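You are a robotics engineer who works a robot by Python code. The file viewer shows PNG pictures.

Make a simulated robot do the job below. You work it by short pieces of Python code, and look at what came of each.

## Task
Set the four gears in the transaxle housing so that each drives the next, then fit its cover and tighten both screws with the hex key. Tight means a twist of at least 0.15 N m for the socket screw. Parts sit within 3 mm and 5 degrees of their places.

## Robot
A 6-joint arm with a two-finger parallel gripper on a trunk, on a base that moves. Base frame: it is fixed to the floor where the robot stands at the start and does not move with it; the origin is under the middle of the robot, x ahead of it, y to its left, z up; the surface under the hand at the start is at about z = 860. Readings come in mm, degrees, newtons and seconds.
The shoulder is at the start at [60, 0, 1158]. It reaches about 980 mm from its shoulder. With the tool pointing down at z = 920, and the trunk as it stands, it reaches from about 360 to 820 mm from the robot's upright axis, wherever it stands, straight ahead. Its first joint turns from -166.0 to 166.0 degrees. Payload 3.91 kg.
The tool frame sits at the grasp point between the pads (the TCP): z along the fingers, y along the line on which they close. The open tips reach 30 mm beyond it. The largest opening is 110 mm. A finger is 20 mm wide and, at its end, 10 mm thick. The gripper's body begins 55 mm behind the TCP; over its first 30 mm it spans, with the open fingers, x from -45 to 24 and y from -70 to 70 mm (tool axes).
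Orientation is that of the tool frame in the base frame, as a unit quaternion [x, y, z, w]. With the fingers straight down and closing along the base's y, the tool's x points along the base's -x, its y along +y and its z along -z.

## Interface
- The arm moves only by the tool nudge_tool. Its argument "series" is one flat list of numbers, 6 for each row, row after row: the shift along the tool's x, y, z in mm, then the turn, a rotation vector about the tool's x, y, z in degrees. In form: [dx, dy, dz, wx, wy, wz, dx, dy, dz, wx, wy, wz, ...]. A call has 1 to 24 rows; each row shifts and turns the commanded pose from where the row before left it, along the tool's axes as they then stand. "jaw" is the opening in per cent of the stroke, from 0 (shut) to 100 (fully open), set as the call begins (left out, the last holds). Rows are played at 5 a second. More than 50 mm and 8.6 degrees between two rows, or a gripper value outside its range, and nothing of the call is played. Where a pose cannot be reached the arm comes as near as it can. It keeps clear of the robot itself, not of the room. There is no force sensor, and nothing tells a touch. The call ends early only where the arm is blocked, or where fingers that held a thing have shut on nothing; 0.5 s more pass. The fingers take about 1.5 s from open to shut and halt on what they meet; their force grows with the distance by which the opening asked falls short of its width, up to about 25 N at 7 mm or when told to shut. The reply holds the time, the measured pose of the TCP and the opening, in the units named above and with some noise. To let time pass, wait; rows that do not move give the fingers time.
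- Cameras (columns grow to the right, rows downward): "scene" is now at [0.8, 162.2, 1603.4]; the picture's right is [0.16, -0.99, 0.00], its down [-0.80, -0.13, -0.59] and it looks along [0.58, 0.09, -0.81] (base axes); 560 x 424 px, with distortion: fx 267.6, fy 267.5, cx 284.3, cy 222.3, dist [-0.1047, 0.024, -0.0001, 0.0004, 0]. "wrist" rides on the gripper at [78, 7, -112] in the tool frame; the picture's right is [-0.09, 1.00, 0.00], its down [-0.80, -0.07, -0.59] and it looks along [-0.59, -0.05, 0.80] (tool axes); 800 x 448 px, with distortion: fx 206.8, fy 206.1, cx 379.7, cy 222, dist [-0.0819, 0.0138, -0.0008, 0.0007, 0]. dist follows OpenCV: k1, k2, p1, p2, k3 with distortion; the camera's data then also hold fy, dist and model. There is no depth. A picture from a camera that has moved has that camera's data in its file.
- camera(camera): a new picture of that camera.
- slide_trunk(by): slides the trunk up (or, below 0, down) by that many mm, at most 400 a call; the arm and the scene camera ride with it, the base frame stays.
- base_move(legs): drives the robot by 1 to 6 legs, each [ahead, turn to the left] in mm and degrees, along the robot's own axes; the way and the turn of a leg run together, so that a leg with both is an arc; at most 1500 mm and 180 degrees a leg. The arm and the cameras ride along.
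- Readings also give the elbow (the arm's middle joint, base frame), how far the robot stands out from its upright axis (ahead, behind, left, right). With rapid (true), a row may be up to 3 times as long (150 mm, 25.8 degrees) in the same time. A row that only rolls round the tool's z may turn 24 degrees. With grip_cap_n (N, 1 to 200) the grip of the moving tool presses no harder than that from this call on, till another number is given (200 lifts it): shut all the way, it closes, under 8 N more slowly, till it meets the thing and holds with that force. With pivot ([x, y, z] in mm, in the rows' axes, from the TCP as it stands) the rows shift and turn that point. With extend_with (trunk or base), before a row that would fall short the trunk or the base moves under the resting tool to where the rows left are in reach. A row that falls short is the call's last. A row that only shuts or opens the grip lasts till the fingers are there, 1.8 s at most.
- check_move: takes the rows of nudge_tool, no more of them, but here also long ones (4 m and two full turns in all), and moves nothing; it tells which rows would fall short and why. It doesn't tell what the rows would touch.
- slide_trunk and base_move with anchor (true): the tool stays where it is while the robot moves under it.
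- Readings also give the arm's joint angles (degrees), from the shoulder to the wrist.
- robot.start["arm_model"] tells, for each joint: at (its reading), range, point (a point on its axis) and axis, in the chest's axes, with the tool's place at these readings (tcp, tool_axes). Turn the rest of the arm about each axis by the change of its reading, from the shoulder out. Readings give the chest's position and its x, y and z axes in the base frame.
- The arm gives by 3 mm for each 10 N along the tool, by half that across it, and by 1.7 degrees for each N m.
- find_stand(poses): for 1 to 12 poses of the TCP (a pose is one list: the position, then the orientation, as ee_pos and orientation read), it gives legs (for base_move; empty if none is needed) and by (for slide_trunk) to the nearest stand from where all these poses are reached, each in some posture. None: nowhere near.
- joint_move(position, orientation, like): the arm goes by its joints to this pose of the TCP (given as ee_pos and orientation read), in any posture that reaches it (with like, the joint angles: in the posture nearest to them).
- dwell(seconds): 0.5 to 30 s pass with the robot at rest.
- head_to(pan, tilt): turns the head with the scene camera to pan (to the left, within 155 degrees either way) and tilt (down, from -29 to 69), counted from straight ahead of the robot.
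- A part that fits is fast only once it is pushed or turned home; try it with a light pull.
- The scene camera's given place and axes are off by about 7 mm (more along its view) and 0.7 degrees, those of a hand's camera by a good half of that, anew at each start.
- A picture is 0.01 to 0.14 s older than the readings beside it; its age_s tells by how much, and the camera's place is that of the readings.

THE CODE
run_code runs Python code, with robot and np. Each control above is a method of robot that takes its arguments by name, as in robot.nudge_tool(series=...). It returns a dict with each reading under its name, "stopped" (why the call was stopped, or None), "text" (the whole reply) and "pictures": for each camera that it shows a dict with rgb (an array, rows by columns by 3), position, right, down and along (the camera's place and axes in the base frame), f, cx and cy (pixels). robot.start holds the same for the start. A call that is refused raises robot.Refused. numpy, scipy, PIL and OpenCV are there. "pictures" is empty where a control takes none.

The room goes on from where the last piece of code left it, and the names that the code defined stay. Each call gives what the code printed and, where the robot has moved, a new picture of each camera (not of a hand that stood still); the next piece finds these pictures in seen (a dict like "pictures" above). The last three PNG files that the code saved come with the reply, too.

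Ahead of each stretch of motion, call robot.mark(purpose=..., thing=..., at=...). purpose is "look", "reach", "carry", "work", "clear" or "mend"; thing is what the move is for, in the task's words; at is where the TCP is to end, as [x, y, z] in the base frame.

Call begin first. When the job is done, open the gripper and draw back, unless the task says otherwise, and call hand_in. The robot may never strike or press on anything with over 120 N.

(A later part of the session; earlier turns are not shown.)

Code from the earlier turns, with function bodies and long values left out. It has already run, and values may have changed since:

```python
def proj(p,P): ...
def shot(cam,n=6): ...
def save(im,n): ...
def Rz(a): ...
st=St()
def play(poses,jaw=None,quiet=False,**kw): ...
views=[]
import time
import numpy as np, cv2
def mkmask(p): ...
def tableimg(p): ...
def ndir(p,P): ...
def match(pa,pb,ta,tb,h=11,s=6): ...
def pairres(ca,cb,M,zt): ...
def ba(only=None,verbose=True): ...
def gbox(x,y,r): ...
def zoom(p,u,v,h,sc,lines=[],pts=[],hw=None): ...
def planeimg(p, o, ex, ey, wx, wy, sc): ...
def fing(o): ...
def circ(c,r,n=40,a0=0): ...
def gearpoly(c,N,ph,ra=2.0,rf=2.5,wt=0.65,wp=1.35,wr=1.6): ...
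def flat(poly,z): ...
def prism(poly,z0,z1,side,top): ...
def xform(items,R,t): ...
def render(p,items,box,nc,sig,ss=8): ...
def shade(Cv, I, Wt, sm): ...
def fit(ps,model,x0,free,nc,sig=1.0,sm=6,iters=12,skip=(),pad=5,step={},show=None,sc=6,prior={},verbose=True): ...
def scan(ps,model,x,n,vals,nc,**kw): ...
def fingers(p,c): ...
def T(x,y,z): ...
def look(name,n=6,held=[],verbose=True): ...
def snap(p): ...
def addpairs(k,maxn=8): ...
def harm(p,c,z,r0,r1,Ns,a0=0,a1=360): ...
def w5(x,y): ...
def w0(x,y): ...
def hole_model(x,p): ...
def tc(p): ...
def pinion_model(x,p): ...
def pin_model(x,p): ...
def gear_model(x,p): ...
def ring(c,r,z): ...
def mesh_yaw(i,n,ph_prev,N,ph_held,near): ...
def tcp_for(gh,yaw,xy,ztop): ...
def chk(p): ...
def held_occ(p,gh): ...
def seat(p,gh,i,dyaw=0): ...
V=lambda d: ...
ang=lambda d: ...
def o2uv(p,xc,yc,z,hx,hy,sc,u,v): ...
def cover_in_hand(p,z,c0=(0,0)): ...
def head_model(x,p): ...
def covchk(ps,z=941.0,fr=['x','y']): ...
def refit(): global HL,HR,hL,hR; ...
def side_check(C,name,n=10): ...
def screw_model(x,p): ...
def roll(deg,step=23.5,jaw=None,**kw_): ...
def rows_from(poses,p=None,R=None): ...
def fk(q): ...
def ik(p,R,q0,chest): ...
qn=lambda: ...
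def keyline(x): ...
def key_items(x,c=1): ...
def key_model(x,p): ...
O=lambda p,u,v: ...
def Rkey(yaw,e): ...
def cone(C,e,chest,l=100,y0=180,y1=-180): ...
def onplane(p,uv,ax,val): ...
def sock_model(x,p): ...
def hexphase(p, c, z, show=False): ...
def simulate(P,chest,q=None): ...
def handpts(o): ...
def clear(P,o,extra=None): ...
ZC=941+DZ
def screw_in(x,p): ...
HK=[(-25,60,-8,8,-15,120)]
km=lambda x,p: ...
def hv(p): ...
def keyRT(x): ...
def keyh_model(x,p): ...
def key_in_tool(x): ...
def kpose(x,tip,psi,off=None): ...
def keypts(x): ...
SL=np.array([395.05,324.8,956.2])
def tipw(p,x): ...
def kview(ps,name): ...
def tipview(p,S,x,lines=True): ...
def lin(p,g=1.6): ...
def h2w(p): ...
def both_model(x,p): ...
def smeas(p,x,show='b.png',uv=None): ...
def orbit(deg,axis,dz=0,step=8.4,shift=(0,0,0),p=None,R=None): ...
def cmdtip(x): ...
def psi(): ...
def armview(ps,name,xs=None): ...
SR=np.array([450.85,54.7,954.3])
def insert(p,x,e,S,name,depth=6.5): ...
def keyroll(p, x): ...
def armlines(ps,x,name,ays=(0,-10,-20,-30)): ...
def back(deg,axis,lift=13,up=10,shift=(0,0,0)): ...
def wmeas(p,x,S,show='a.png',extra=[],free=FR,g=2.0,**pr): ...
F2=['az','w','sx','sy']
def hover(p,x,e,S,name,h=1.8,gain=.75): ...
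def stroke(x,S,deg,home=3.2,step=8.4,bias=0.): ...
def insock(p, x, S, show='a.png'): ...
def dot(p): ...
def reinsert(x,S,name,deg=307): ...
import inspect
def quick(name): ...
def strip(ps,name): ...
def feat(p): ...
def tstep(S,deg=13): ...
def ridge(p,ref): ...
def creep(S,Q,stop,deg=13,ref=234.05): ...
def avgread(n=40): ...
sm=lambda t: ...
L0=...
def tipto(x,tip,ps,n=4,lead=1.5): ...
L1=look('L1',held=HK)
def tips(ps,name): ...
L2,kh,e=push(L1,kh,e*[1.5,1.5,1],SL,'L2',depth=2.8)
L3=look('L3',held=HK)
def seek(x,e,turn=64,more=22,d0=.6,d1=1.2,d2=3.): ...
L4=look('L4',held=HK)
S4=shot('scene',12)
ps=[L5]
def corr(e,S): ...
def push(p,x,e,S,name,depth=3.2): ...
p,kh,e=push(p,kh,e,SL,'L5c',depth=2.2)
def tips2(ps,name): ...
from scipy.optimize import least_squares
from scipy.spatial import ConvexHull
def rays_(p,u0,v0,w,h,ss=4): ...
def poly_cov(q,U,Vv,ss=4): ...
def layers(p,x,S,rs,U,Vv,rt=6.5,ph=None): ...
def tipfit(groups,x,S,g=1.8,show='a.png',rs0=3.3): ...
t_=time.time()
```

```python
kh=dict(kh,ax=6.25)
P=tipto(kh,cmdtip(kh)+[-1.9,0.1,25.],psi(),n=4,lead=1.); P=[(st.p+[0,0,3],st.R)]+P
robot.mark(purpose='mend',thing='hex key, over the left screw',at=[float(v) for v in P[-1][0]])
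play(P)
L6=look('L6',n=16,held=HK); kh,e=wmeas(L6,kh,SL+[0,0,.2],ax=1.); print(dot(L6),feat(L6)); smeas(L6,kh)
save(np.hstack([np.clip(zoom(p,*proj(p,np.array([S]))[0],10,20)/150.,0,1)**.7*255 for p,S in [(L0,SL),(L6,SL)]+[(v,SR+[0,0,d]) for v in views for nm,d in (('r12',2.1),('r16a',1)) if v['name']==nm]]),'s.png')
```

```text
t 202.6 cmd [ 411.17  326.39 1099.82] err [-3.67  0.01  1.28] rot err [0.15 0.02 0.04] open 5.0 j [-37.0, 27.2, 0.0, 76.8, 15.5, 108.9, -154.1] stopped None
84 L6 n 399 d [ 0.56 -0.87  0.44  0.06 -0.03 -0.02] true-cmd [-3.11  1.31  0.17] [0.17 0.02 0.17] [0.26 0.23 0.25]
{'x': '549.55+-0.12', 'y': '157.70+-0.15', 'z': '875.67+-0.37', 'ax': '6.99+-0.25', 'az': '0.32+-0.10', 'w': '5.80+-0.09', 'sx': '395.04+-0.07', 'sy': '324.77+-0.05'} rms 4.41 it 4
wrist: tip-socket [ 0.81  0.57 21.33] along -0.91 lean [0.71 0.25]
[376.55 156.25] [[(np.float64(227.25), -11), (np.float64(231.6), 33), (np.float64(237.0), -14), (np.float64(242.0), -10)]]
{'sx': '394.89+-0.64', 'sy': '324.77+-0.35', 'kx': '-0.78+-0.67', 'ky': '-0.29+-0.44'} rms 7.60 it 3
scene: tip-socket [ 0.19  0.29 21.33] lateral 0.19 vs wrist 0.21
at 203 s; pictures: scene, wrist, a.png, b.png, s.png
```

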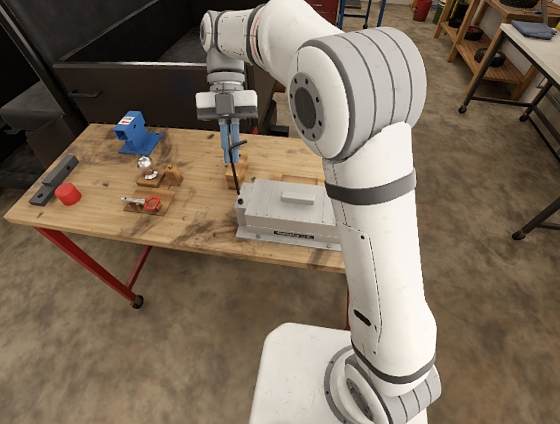

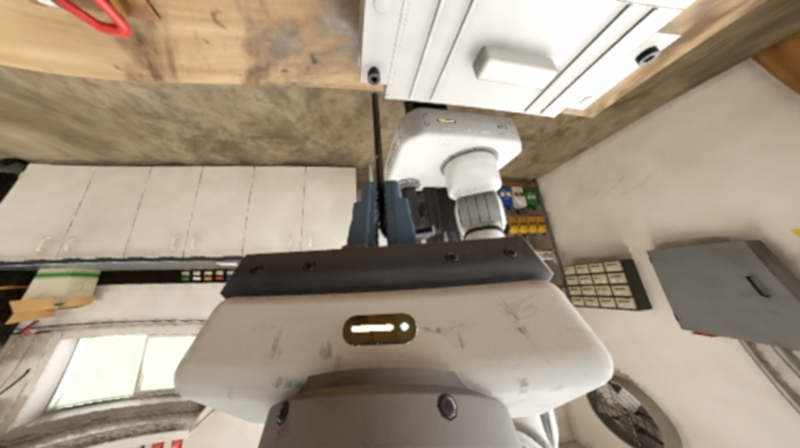

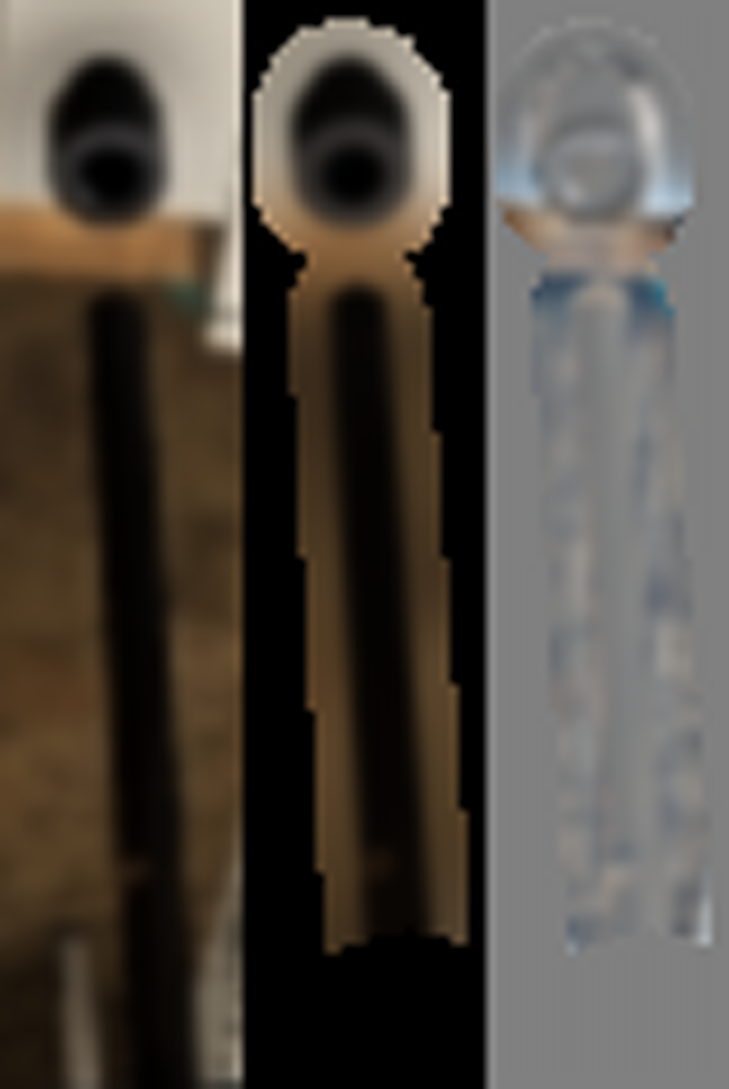

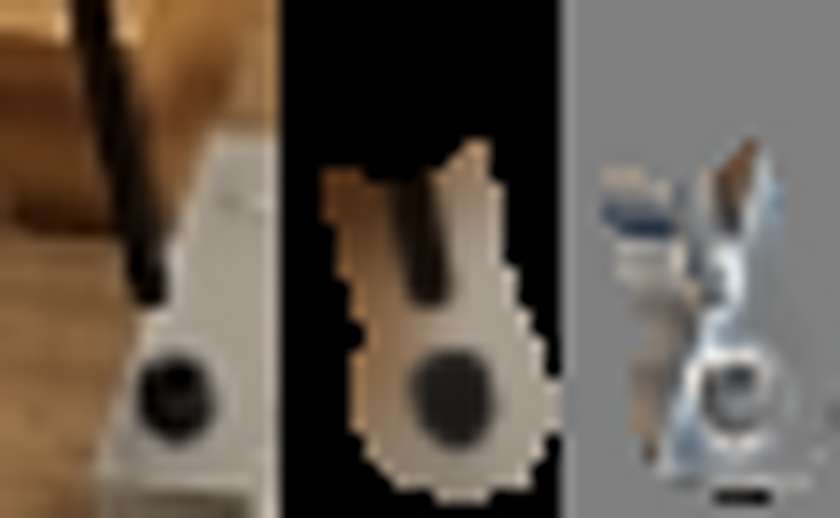

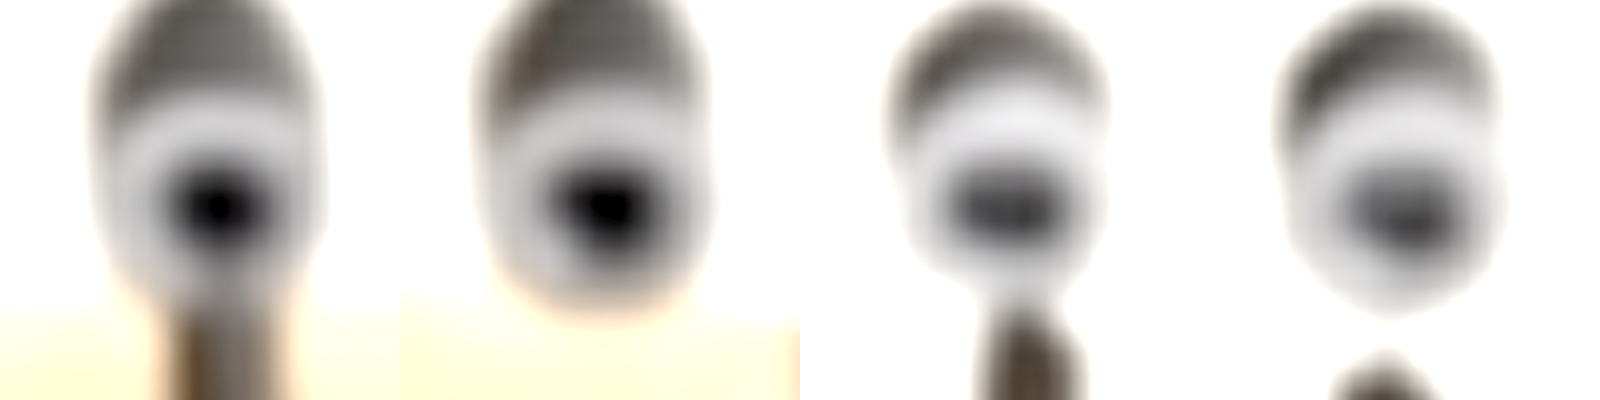

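```python
def tipend(p,x,show=None,g=2.0,above=3):
    t=tipw(p,x)[0]; u,v=np.round(proj(p,np.array([t]))[0]).astype(int); u0,v0,w,h=u-8,v-3-above,17,14+above; U,Vv=rays_(p,u0-4,v0-4,w+8,h+8)
    I=((np.asarray(p['rgb'],float)/255)**g).mean(2)[v0:v0+h,u0:u0+w]; best=[]
    def keyl(xx):
        Rk,tt=key_in_tool(xx); R=p['R']@Rk; t=p['t']+p['R']@tt; a=np.radians(np.arange(6)*60); rr=xx['w']/2/np.cos(np.pi/6)
        C=np.c_[rr*np.cos(a),np.zeros(6),rr*np.sin(a)]@R.T+t; l=poly_cov(proj(p,np.vstack([C,C-40*R[:,1]])),U,Vv)
        return cv2.resize(cv2.GaussianBlur(l,(41,41),3.6),(w+8,h+8),interpolation=cv2.INTER_AREA)[4:-4,4:-4]
    uu=np.linspace(-1,1,w)[None]; Wt=1/np.percentile(I,80,axis=1)[:,None]**.7
    def res(a,out=False):
        K=keyl(dict(x,ax=a[0],az=a[1],w=a[2])); F=[K,K*uu]
        for r in range(h):
            m=np.zeros((h,w)); m[r]=1; F+=[m*(1-K),m*(1-K)*uu]
        F=np.array(F); A=(F*Wt).reshape(len(F),-1).T; c=np.linalg.lstsq(A,(I*Wt).ravel(),rcond=None)[0]
        return np.tensordot(c,F,1) if out else A@c-(I*Wt).ravel()
    r=least_squares(res,[x['ax'],x['az'],5.8],lambda a:np.array([(res(a+d)-res(a-d))/.1 for d in .05*np.eye(3)]).T,max_nfev=12)
    sd=np.sqrt(np.diag(np.linalg.inv(r.jac.T@r.jac))*np.mean(r.fun**2)); print('tipend ax,az,w',r.x,'+-',sd)
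    if show: save(cv2.resize(np.clip(np.hstack([I,res(r.x,True)]),0,1)**(1/g)*255,None,fx=20,fy=20,interpolation=cv2.INTER_CUBIC).clip(0,255),show)
    return dict(x,ax=r.x[0])
kx=tipend(L6,kh,'a.png')
v16=[v for v in views if v['name']=='r16a'][0]; tipend(v16,dict(kh,y=155.01,z=875.55,x=549.66,ax=2.84,ay=-21,az=.13),'b.png',above=1)
for v in (views[81],views[82],views[83],L6): wmeas(v,kx,SL+[0,0,.2],free=F2,show=None)
```

```text
tipend ax,az,w [6.59 0.27 5.71] +- [0.03 0.02 0.04]
tipend ax,az,w [3.06 0.05 5.71] +- [0.03 0.02 0.04]
{'az': '0.35+-0.03', 'w': '5.78+-0.08', 'sx': '395.14+-0.08', 'sy': '324.80+-0.05'} rms 4.16 it 1
wrist: tip-socket [1.29 1.39 2.87] along -1.55 lean [0.73 0.33]
{'az': '0.33+-0.03', 'w': '5.81+-0.08', 'sx': '395.07+-0.07', 'sy': '324.85+-0.06'} rms 4.35 it 6
wrist: tip-socket [ 1.78 -0.37  0.97] along -1.67 lean [0.74 0.25]
{'az': '0.34+-0.04', 'w': '5.81+-0.09', 'sx': '395.09+-0.07', 'sy': '324.80+-0.05'} rms 4.22 it 2
wrist: tip-socket [2.58 0.04 0.09] along -2.53 lean [0.61 0.23]
{'az': '0.33+-0.03', 'w': '5.84+-0.09', 'sx': '395.04+-0.07', 'sy': '324.78+-0.06'} rms 4.44 it 2
wrist: tip-socket [ 0.08  0.44 21.33] along -0.17 lean [0.32 0.18]
at 203 s; pictures: a.png, b.png
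```

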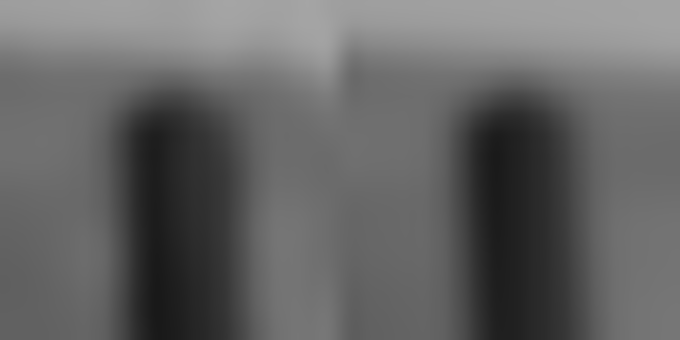

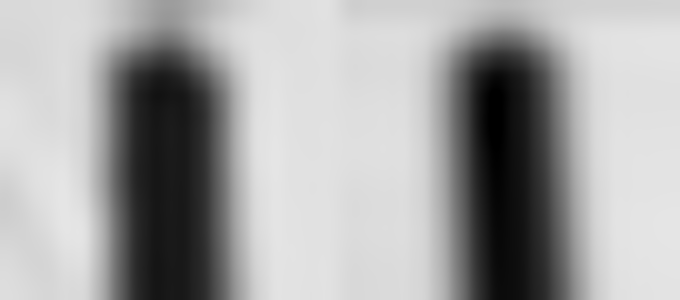

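```python
SL[2]=956.4
kh,e=wmeas(L6,dict(kx,ax=6.52),SL,free=F2,show=None)
def hover(p,x,e,S,name,h=1.4):
    c=corr(e,S); c[2]=-(e[2]-h); n=max(2,int(np.ceil(abs(c[2])/5)))
    play([(st.p+c*np.array([min(1,1.5*f),min(1,1.5*f),f]),st.R) for f in np.arange(1,n+1)/n],quiet=True)
    p=look(name,held=HK,verbose=False); x,e=wmeas(p,x,S,free=F2,show=None); print('dot',dot(p),[(float(a),b) for a,b in feat(p)[0] if 229<a<235]); return p,x,e
robot.mark(purpose='work',thing='hex key, into the left screw',at=[float(v) for v in st.p-[0,0,24]])
p,kh,e=hover(L6,kh,e,SL,'L7'); ps=[L6,p]
if np.hypot(e[0],e[1])<.7: p,kh,e=push(p,kh,e,SL,'L7c',depth=2.2); ps.append(p)
tips(ps,'b.png')
```

```text
{'az': '0.33+-0.03', 'w': '5.84+-0.09', 'sx': '395.04+-0.07', 'sy': '324.78+-0.06'} rms 4.45 it 2
wrist: tip-socket [-0.04  0.42 21.33] along -0.04 lean [0.26 0.17]
{'az': '0.35+-0.03', 'w': '5.82+-0.08', 'sx': '395.09+-0.07', 'sy': '324.85+-0.05'} rms 4.41 it 3
wrist: tip-socket [1.04 0.76 1.82] along -1.17 lean [0.16 0.18]
dot [376.55 156.15] [(231.6, 34)]
at 204 s; pictures: scene, wrist, b.png
```

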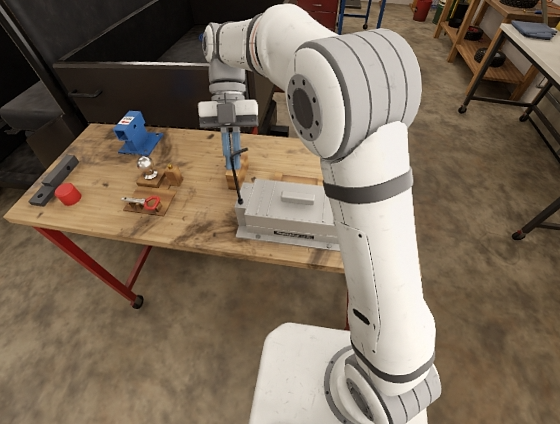

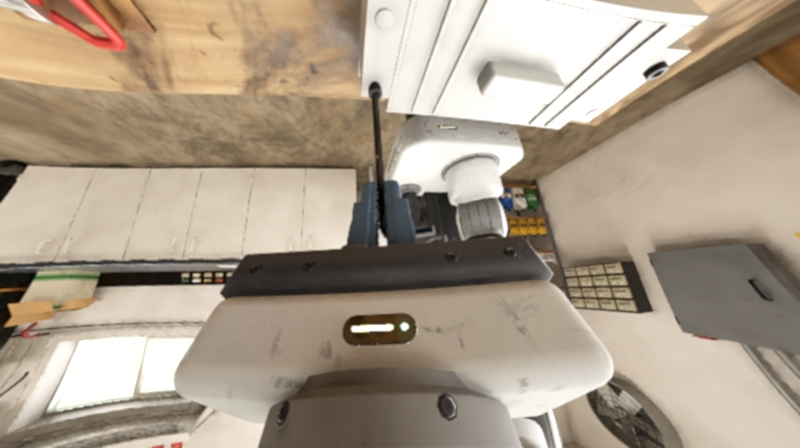

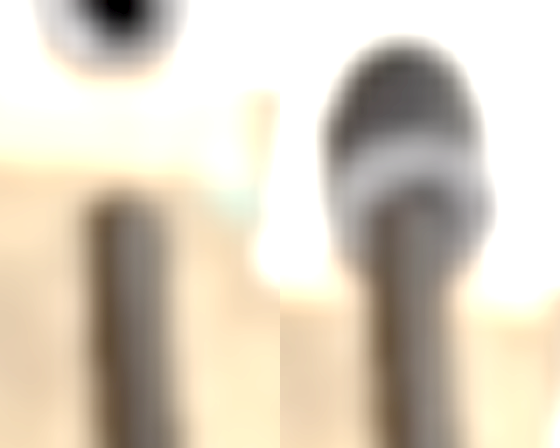

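```python
p,kh,e=hover(p,kh,e*[.8,.8,1],SL,'L8',h=1.0); ps.append(p)
if np.hypot(e[0],e[1])<.75: p,kh,e=push(p,kh,e*[.75,.75,1],SL,'L8c',depth=2.2); ps.append(p)
tips(ps,'b.png')
```

```text
{'az': '0.35+-0.03', 'w': '5.82+-0.08', 'sx': '395.13+-0.07', 'sy': '324.74+-0.05'} rms 4.30 it 2
wrist: tip-socket [0.13 0.79 1.75] along -0.29 lean [0.2  0.18]
dot [376.55 156.15] [(231.6, 34)]
at 204 s; pictures: scene, wrist, b.png
```

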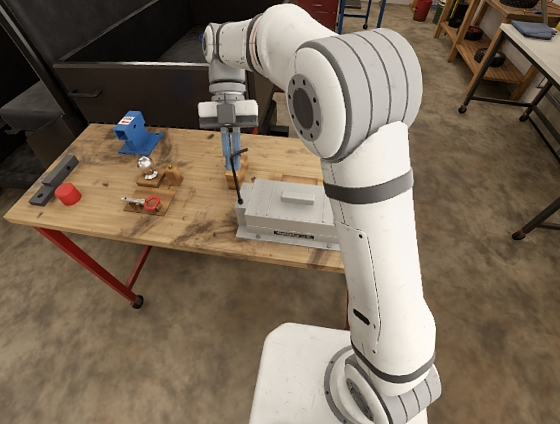

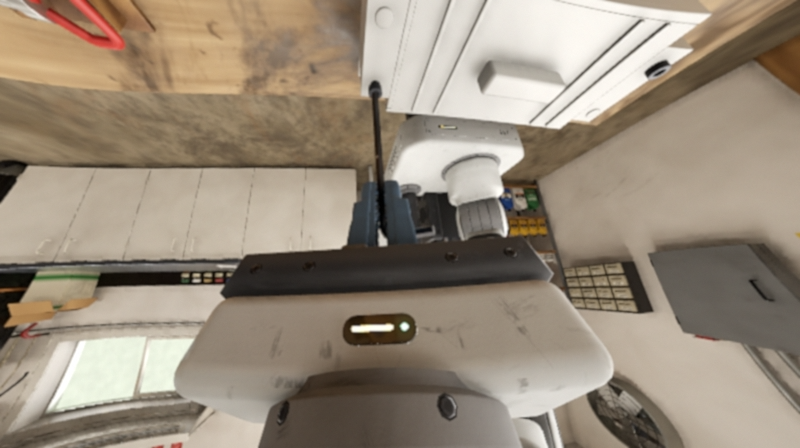

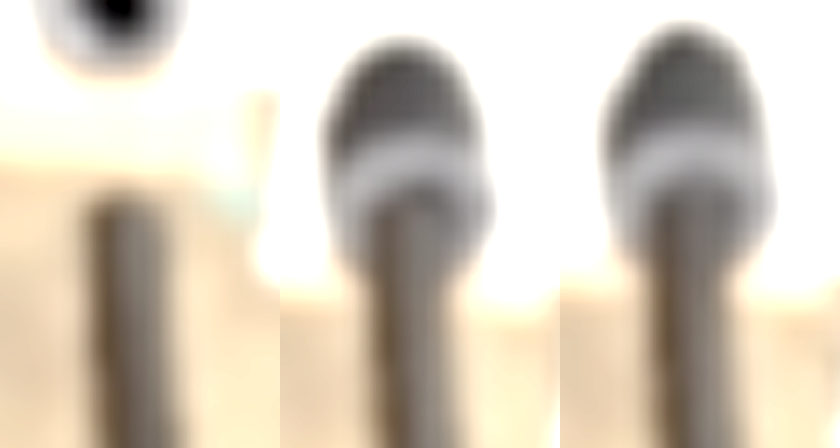

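```python
p,kh,e=push(p,kh,e,SL,'L8c',depth=2.0); ps.append(p); tips(ps,'b.png')
```

```text
87 L8c n 519 d [ 0.2   0.43 -0.12 -0.02 -0.02 -0.15] true-cmd [-2.11  2.29  2.83] [0.19 0.06 0.17] [0.19 0.17 0.19]
{'az': '0.35+-0.03', 'w': '5.83+-0.08', 'sx': '395.17+-0.07', 'sy': '324.80+-0.05'} rms 4.25 it 1
wrist: tip-socket [-0.3   0.06 -0.5 ] along 0.29 lean [0.21 0.2 ]
dot [376.65 156.15] tip [394.86 324.87 955.9 ] open 5.0
at 205 s; pictures: scene, wrist, b.png
```

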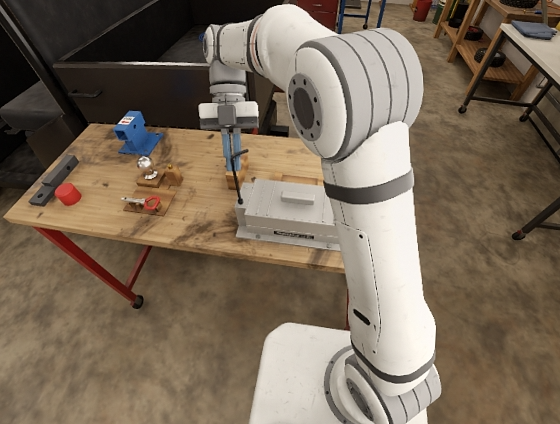

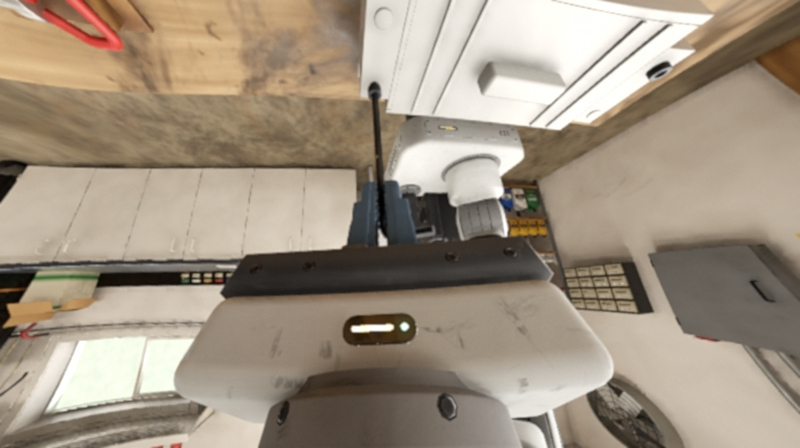

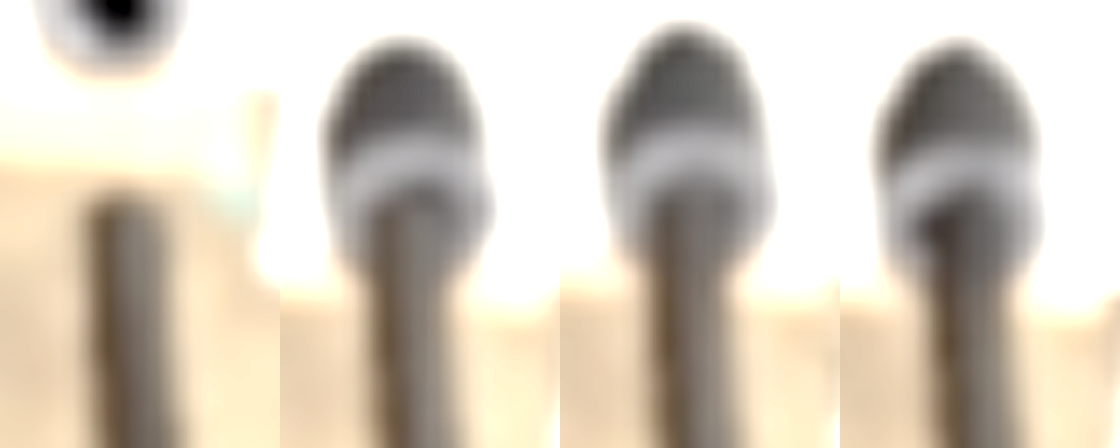

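```python
A=cmdtip(kh); print(A, SL-A)
P=orbit(-50,A,-1.2,step=7.5)
robot.mark(purpose='work',thing='left screw, with the hex key',at=[float(v) for v in P[-1][0]])
play(P)
L9=look('L9',held=HK); kx,e=wmeas(L9,kh,SL,free=F2,show=None); print(dot(L9),feat(L9)); tips(ps[-2:]+[L9],'b.png')
```

```text
[397.1  322.21 953.06] [-2.2   2.34  3.34]
t 206.9 cmd [ 407.62  314.03 1074.13] err [-3.52  1.47  2.77] rot err [0.66 0.41 0.38] open 4.9 j [-28.4, 16.3, 0.0, 97.2, 33.8, 84.4, -122.4] stopped None
88 L9 n 277 d [0.46 0.4  1.58 0.16 0.01 0.1 ] true-cmd [-2.29  1.74  3.37] [0.73 0.6  0.49] [0.26 0.26 0.26]
{'az': '0.40+-0.02', 'w': '5.85+-0.06', 'sx': '395.03+-0.07', 'sy': '324.15+-0.06'} rms 4.06 it 3
wrist: tip-socket [-1.51  1.33 -0.94] along 2.01 lean [-0.39  0.56]
[376.65 156.05] [[(np.float64(226.2), -53), (np.float64(232.3), 20), (np.float64(235.85), 37), (np.float64(241.9), -38)]]
at 207 s; pictures: scene, wrist, b.png
```

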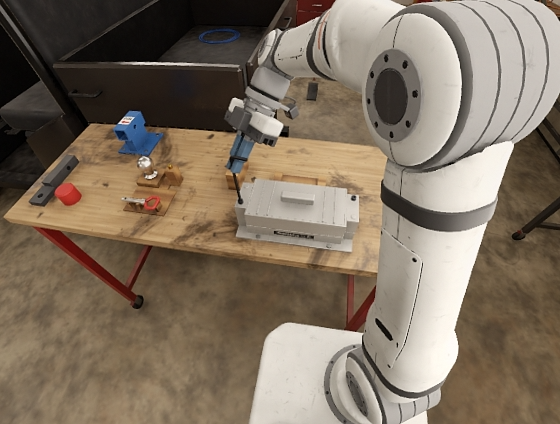

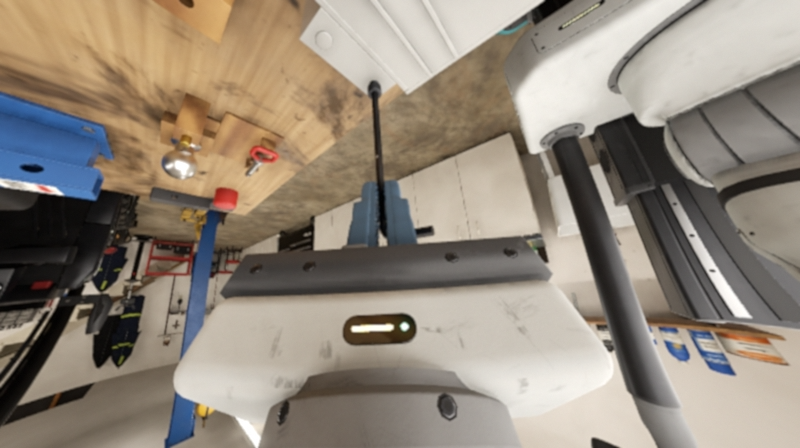

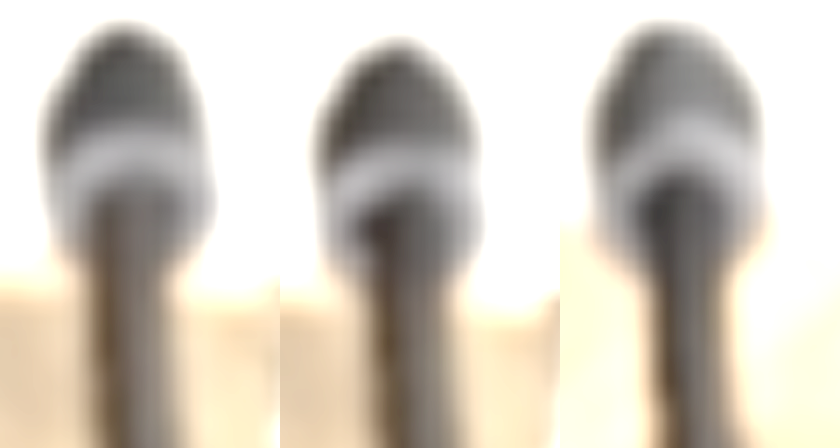

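```python
smeas(L9,kx); S9=shot('scene',12)
save(np.hstack([zoom(s_,240,192,14,24,hw=9) for s_ in (S4,S9)]),'s.png')
tipfit([[L9]],kx,np.array([395.03,324.15,956.3])); strip([views[87],L9,L4,L3],'al.png')
```

```text
{'sx': '396.30+-0.50', 'sy': '325.21+-0.32', 'kx': '-0.69+-2.09', 'ky': '-0.53+-0.92'} rms 6.79 it 20
scene: tip-socket [-3.47 -0.26 -0.94] lateral 1.13 vs wrist 1.82
rs,sig,sharp,rt,w [ 3.59  0.95 -0.12  6.72  5.66] ax/az [6.92 0.41] +- [0.56 0.06] cost 451.95292495308985 col [ 0.55  0.05  0.14  0.01  0.    0.03  0.   -0.17]
L9 [0.15 0.17 0.  ] e [-1.06  0.72 -0.84] along 1.28
at 207 s; pictures: s.png, a.png, al.png
```

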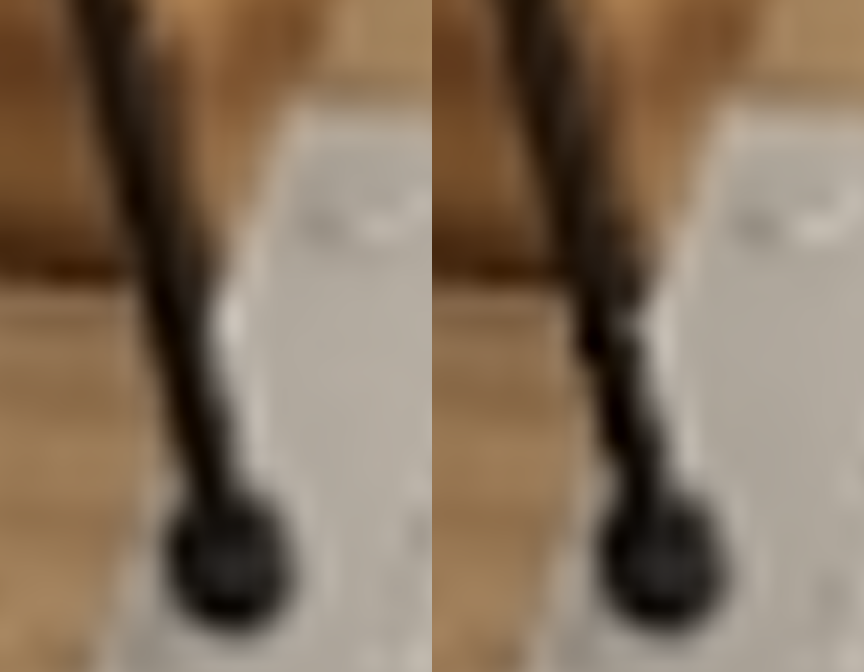

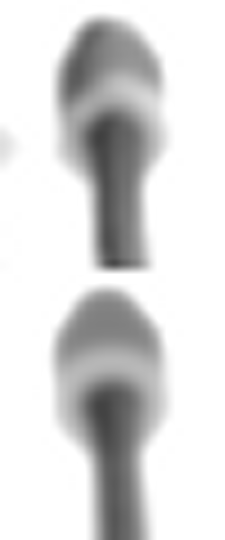

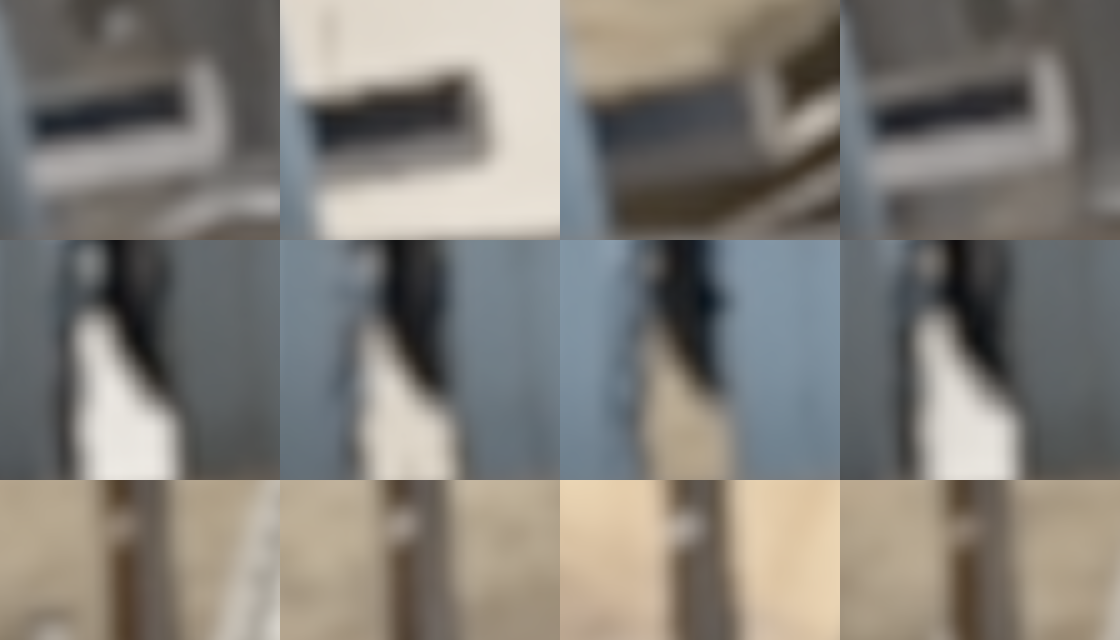

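```python
kh=dict(kx,ax=7.3); SL[2]=956.25
def peck(x,deg,up,shift=(0,0,0)):
    P=[(st.p+[0,0,up*f],st.R) for f in (.6,1)]; return P+orbit(deg,cmdtip(x),0,8.4,shift,P[-1][0],P[-1][1])
u=Rz(psi())@[1.,0,0]
P=peck(kh,-30,4.6,-.7*u)
robot.mark(purpose='mend',thing='hex key, into the left screw',at=[float(v) for v in P[-1][0]-[0,0,4]])
play(P)
p=look('L10',held=HK); kh,e=wmeas(p,kh,SL,free=F2,show=None); print(dot(p),feat(p)); smeas(p,kh); tips([L9,p],'al.png'); tipfit([[p]],kh,np.array([kh['sx'],kh['sy'],SL[2]]))
S10=shot('scene',12); save(np.hstack([zoom(s_,240,192,14,24,hw=9) for s_ in (S9,S10)]),'s.png'); tips([L9,p],'al.png')
```

```text
t 208.8 cmd [ 403.24  309.93 1078.73] err [-3.94  1.57  1.67] rot err [0.28 0.1  0.01] open 4.9 j [-27.2, 6.7, 0.0, 109.4, 40.5, 66.1, -102.2] stopped None
89 L10 n 99 d [-0.61 -0.14  0.13 -0.01  0.1  -0.07] true-cmd [-2.72  1.71  1.57] [0.41 0.11 0.05] [0.27 0.36 0.32]
{'az': '0.34+-0.03', 'w': '5.70+-0.06', 'sx': '394.55+-0.08', 'sy': '324.31+-0.10'} rms 5.19 it 3
wrist: tip-socket [ 1.21 -0.82  1.89] along -1.21 lean [ 0.22 -0.59]
[376.85 156.05] [[(np.float64(226.05), -48), (np.float64(235.75), 48), (np.float64(241.9), -35)]]
{'sx': '395.70+-0.43', 'sy': '325.18+-0.30', 'kx': '-1.11+-2.27', 'ky': '0.58+-1.12'} rms 6.59 it 20
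scene: tip-socket [-1.04 -1.11  1.89] lateral -0.61 vs wrist -1.23
rs,sig,sharp,rt,w [4.81 1.15 0.16 6.72 5.71] ax/az [7.92 0.15] +- [0.19 0.08] cost 140.9006786579204 col [ 0.36  0.07  0.13 -0.    0.04  0.05  0.   -0.28]
L10 [ 0.36  0.15 -0.  ] e [ 0.95 -2.16  1.91] along -2.36
at 209 s; pictures: scene, wrist, a.png, s.png, al.png
```

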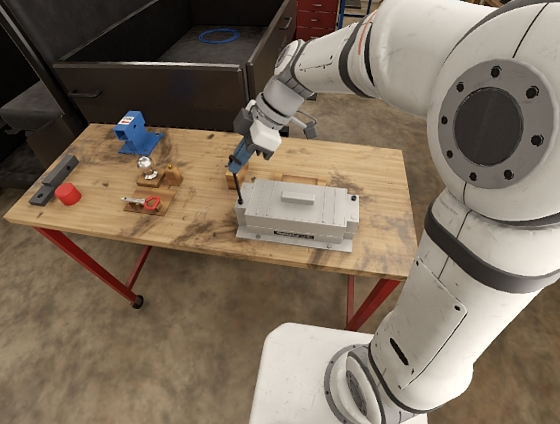

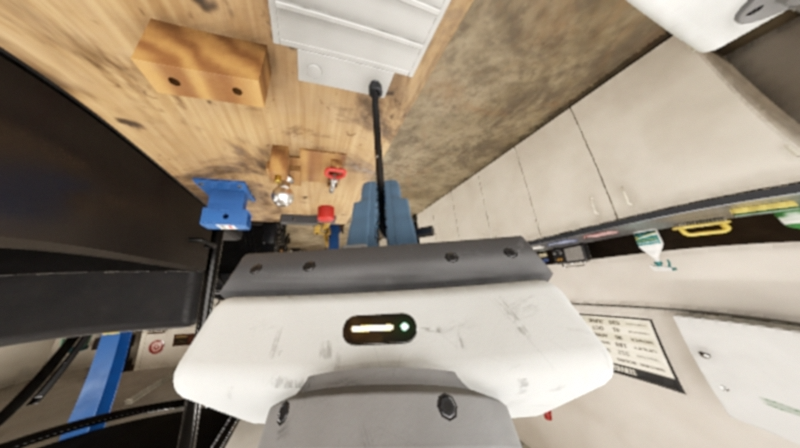

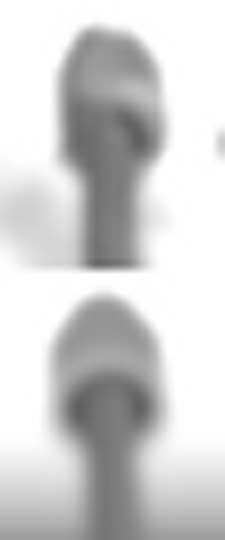

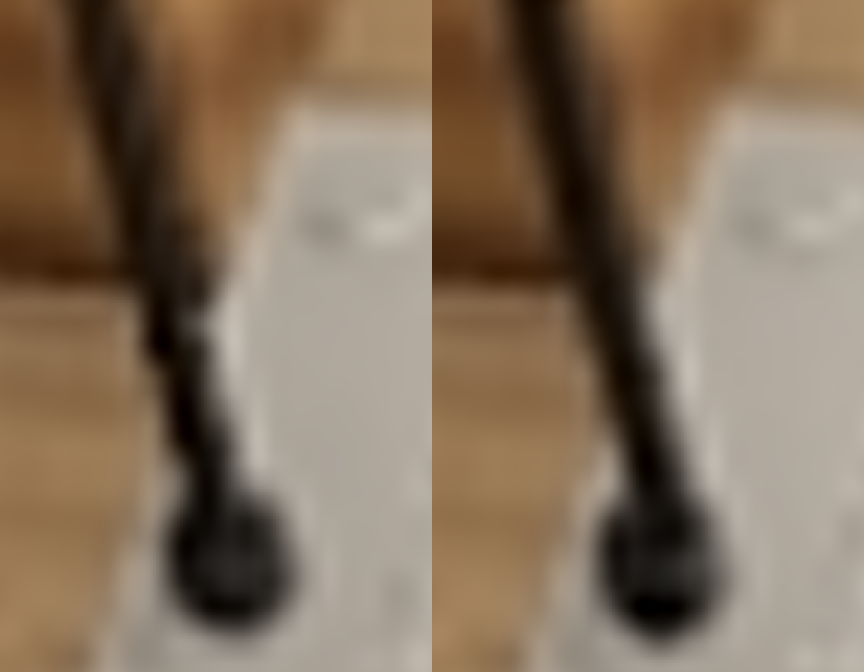

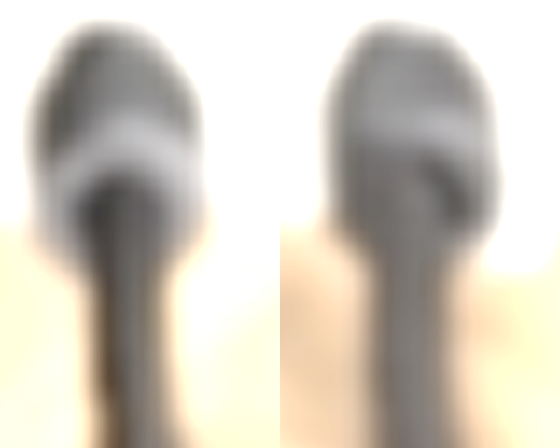

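```python
kh,e=wmeas(p,dict(kh,ax=7.5),SL,free=F2,show=None); ps=[p]
def corr(e,S): return -.72*e*[1,1,0]
robot.mark(purpose='work',thing='hex key, into the left screw',at=[float(v) for v in st.p-e-[0,0,2.5]])
p,kh,e=hover(p,kh,e*[1.1,1.1,1],SL,'L11',h=1.0); ps.append(p); es=smeas(p,kh,show=None)
if np.hypot(e[0],e[1])<.8: p,kh,e=push(p,kh,e,SL,'L11c',depth=2.8); ps.append(p); es=smeas(p,kh,show=None)
tips(ps,'b.png')
```

```text
{'az': '0.33+-0.03', 'w': '5.69+-0.06', 'sx': '394.55+-0.08', 'sy': '324.32+-0.10'} rms 5.21 it 3
wrist: tip-socket [ 1.34 -1.18  1.89] along -1.59 lean [ 0.29 -0.77]
{'az': '0.32+-0.03', 'w': '5.70+-0.06', 'sx': '394.23+-0.08', 'sy': '324.36+-0.10'} rms 5.01 it 3
wrist: tip-socket [0.61 0.13 1.2 ] along -0.1 lean [ 0.34 -0.8 ]
dot [376.85 156.05] []
{'sx': '396.05+-0.43', 'sy': '325.32+-0.32', 'kx': '-1.20+-2.23', 'ky': '0.81+-0.96'} rms 6.60 it 20
scene: tip-socket [-2.41 -0.02  1.2 ] lateral 0.93 vs wrist -0.12
91 L11c n 142 d [ 0.04 -0.16  0.29 -0.    0.   -0.01] true-cmd [-3.11  2.14  4.05] [0.47 0.02 0.18] [0.26 0.34 0.31]
{'az': '0.31+-0.03', 'w': '5.72+-0.07', 'sx': '394.29+-0.08', 'sy': '324.55+-0.11'} rms 5.03 it 4
wrist: tip-socket [-0.15 -0.04 -0.52] along 0.02 lean [ 0.37 -0.72]
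dot [376.75 156.05] tip [394.14 324.51 955.73] open 4.9
{'sx': '396.04+-0.39', 'sy': '325.22+-0.33', 'kx': '-1.26+-2.08', 'ky': '0.16+-0.92'} rms 6.51 it 20
scene: tip-socket [-3.16 -0.54 -0.52] lateral 0.75 vs wrist 0.02
at 211 s; pictures: scene, wrist, b.png
```

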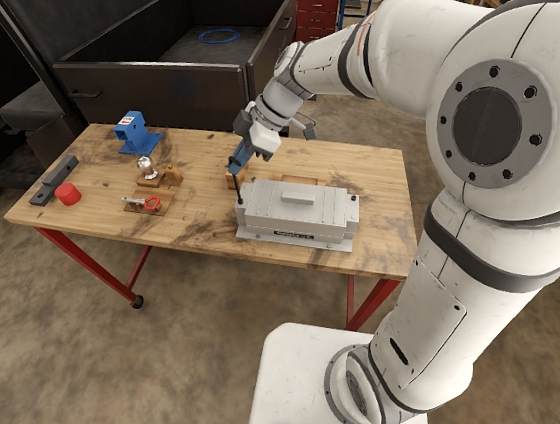

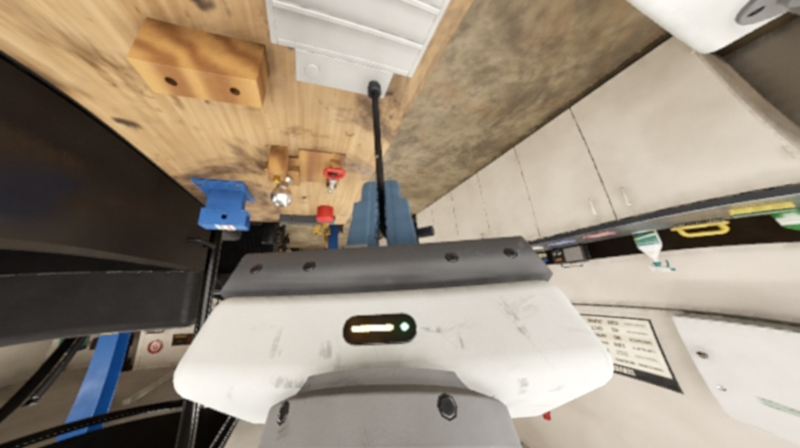

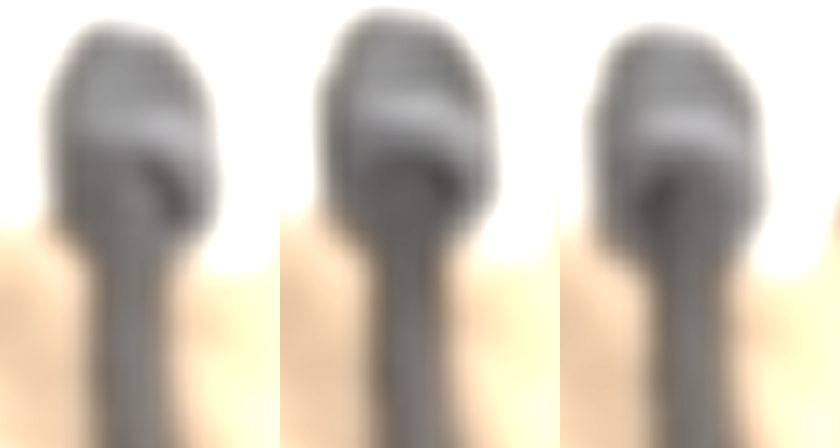

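```python
def tryphase(deg,name,up=3.9):
    global kh,p,e
    P=peck(kh,deg,up)
    robot.mark(purpose='mend',thing='hex key, into the left screw',at=[float(v) for v in P[-1][0]-[0,0,4]])
    play(P); p=look(name,held=HK); kh,e=wmeas(p,kh,SL,free=F2,show=None); ps=[p]; smeas(p,kh,show=None)
    if np.hypot(e[0],e[1])>=1.: p,kh,e=hover(p,kh,e,SL,name+'b',h=1.0); ps.append(p)
    if np.hypot(e[0],e[1])<1.: p,kh,e=push(p,kh,e,SL,name+'c',depth=2.8); ps.append(p); smeas(p,kh,show=None)
    tips(ps,'b.png')
tryphase(-15,'L12')
```

```text
t 212.0 cmd [ 398.84  309.99 1077.73] err [-2.24  0.71  3.07] rot err [0.33 0.2  0.42] open 4.9 j [-28.3, 2.1, 0.0, 114.9, 42.1, 56.3, -90.7] stopped None
92 L12 n 350 d [-0.65 -1.57  1.24  0.12  0.07  0.03] true-cmd [-2.06  0.83  2.97] [0.41 0.24 0.43] [0.1  0.22 0.22]
{'az': '0.37+-0.02', 'w': '5.71+-0.06', 'sx': '394.18+-0.07', 'sy': '324.28+-0.10'} rms 4.90 it 12
wrist: tip-socket [ 0.58 -1.18  2.3 ] along -1.24 lean [-0.12 -0.83]
{'sx': '395.78+-0.48', 'sy': '325.12+-0.31', 'kx': '-1.44+-2.14', 'ky': '0.98+-1.09'} rms 6.63 it 13
scene: tip-socket [-2.46 -1.04  2.3 ] lateral 0.02 vs wrist -1.31
{'az': '0.38+-0.02', 'w': '5.74+-0.06', 'sx': '394.17+-0.06', 'sy': '324.29+-0.10'} rms 4.82 it 2
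wrist: tip-socket [-0.02 -0.17  0.85] along -0.17 lean [-0.08 -0.86]
dot [376.75 155.95] []
94 L12c n 423 d [-0.03 -0.18  0.43  0.04  0.13  0.02] true-cmd [-2.92  0.45  6.22] [0.67 0.1  0.02] [0.09 0.17 0.12]
{'az': '0.36+-0.02', 'w': '5.68+-0.06', 'sx': '394.21+-0.07', 'sy': '324.18+-0.10'} rms 4.86 it 3
wrist: tip-socket [-0.31  0.07  0.66] along 0.11 lean [ 0.02 -0.57]
dot [376.65 156.05] tip [393.9  324.26 956.91] open 4.9
{'sx': '395.88+-0.53', 'sy': '325.16+-0.32', 'kx': '-0.80+-2.38', 'ky': '1.16+-1.00'} rms 6.75 it 19
scene: tip-socket [-2.78  0.26  0.66] lateral 1.33 vs wrist 0.19
at 214 s; pictures: scene, wrist, b.png
```

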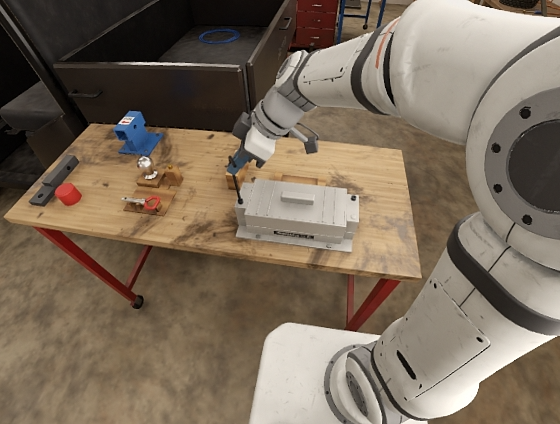

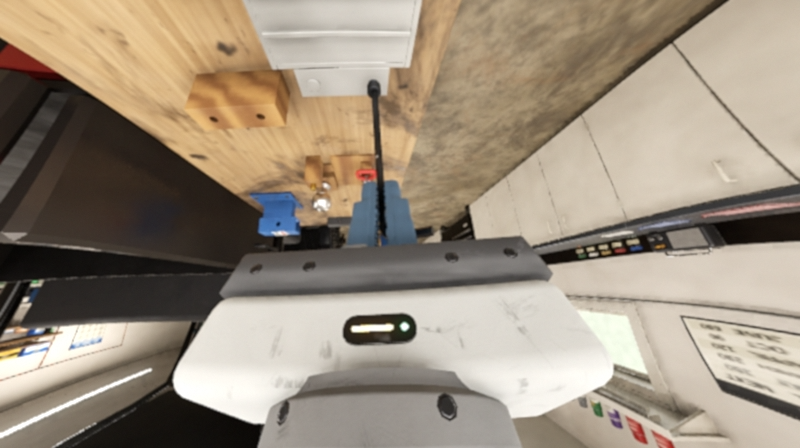

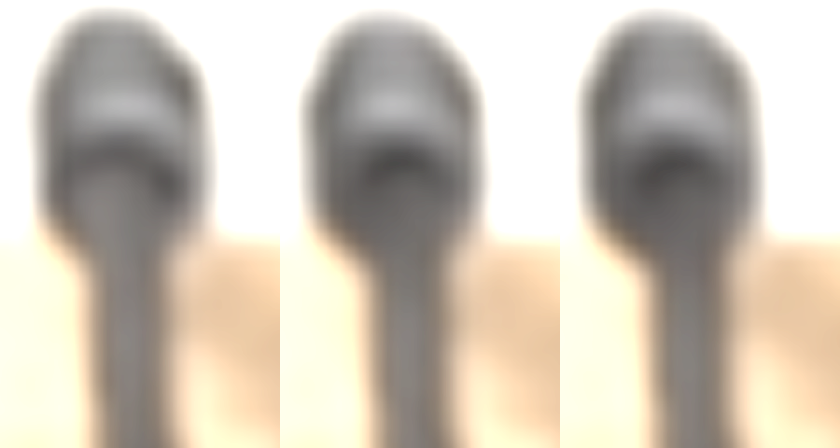

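```python
def tryphase(deg,name,up=3.9,shift=(0,0,0)):
    global kh,p,e
    P=peck(kh,deg,up,shift)
    robot.mark(purpose='mend',thing='hex key, into the left screw',at=[float(v) for v in P[-1][0]-[0,0,4]])
    play(P); p=look(name,held=HK); kh,e=wmeas(p,kh,SL,free=F2,show=None); ps=[p]; smeas(p,kh,show=None)
    if np.hypot(e[0],e[1])>=.8: p,kh,e=hover(p,kh,e,SL,name+'b',h=1.6); ps.append(p)
    if np.hypot(e[0],e[1])<.8: p,kh,e=push(p,kh,e,SL,name+'c',depth=2.8); ps.append(p); smeas(p,kh,show=None)
    tips(ps,'b.png')
tryphase(30,'L13',up=6.2,shift=(0,-.9,0))
```

```text
t 215.7 cmd [ 403.96  312.29 1078.98] err [-2.56  0.11  2.32] rot err [-0.03  0.33  0.01] open 4.9 j [-27.5, 11.2, 0.0, 103.4, 37.2, 75.8, -111.9] stopped None
95 L13 n 228 d [-0.46 -0.35  0.79  0.05  0.07  0.02] true-cmd [-3.18  0.55  1.73] [0.07 0.33 0.04] [0.29 0.29 0.32]
{'az': '0.36+-0.03', 'w': '5.86+-0.07', 'sx': '394.59+-0.07', 'sy': '324.26+-0.08'} rms 4.66 it 1
wrist: tip-socket [-1.45 -2.1   2.27] along -0.82 lean [ 0.39 -0.96]
{'sx': '395.97+-0.39', 'sy': '325.15+-0.29', 'kx': '-0.15+-2.31', 'ky': '1.18+-0.96'} rms 6.41 it 20
scene: tip-socket [-2.98 -1.82  2.27] lateral -0.5 vs wrist -1.36
{'az': '0.36+-0.03', 'w': '5.86+-0.07', 'sx': '394.73+-0.08', 'sy': '324.19+-0.08'} rms 4.80 it 2
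wrist: tip-socket [-0.3  -0.58  1.89] along -0.29 lean [ 0.31 -0.96]
dot [376.65 156.05] []
97 L13c n 257 d [ 0.72  0.36  0.38  0.07  0.01 -0.04] true-cmd [-3.26  0.81  4.25] [ 0.1   0.3  -0.09] [0.27 0.26 0.3 ]
{'az': '0.35+-0.03', 'w': '5.85+-0.07', 'sx': '394.73+-0.09', 'sy': '324.28+-0.09'} rms 4.72 it 2
wrist: tip-socket [-0.34  0.15 -0.58] along 0.32 lean [ 0.41 -0.93]
dot [376.65 155.95] tip [394.39 324.43 955.67] open 4.9
{'sx': '395.68+-0.49', 'sy': '325.11+-0.33', 'kx': '-1.14+-2.02', 'ky': '0.55+-1.00'} rms 6.36 it 20
scene: tip-socket [-2.44 -0.13 -0.58] lateral 0.84 vs wrist 0.27
at 217 s; pictures: scene, wrist, b.png
```

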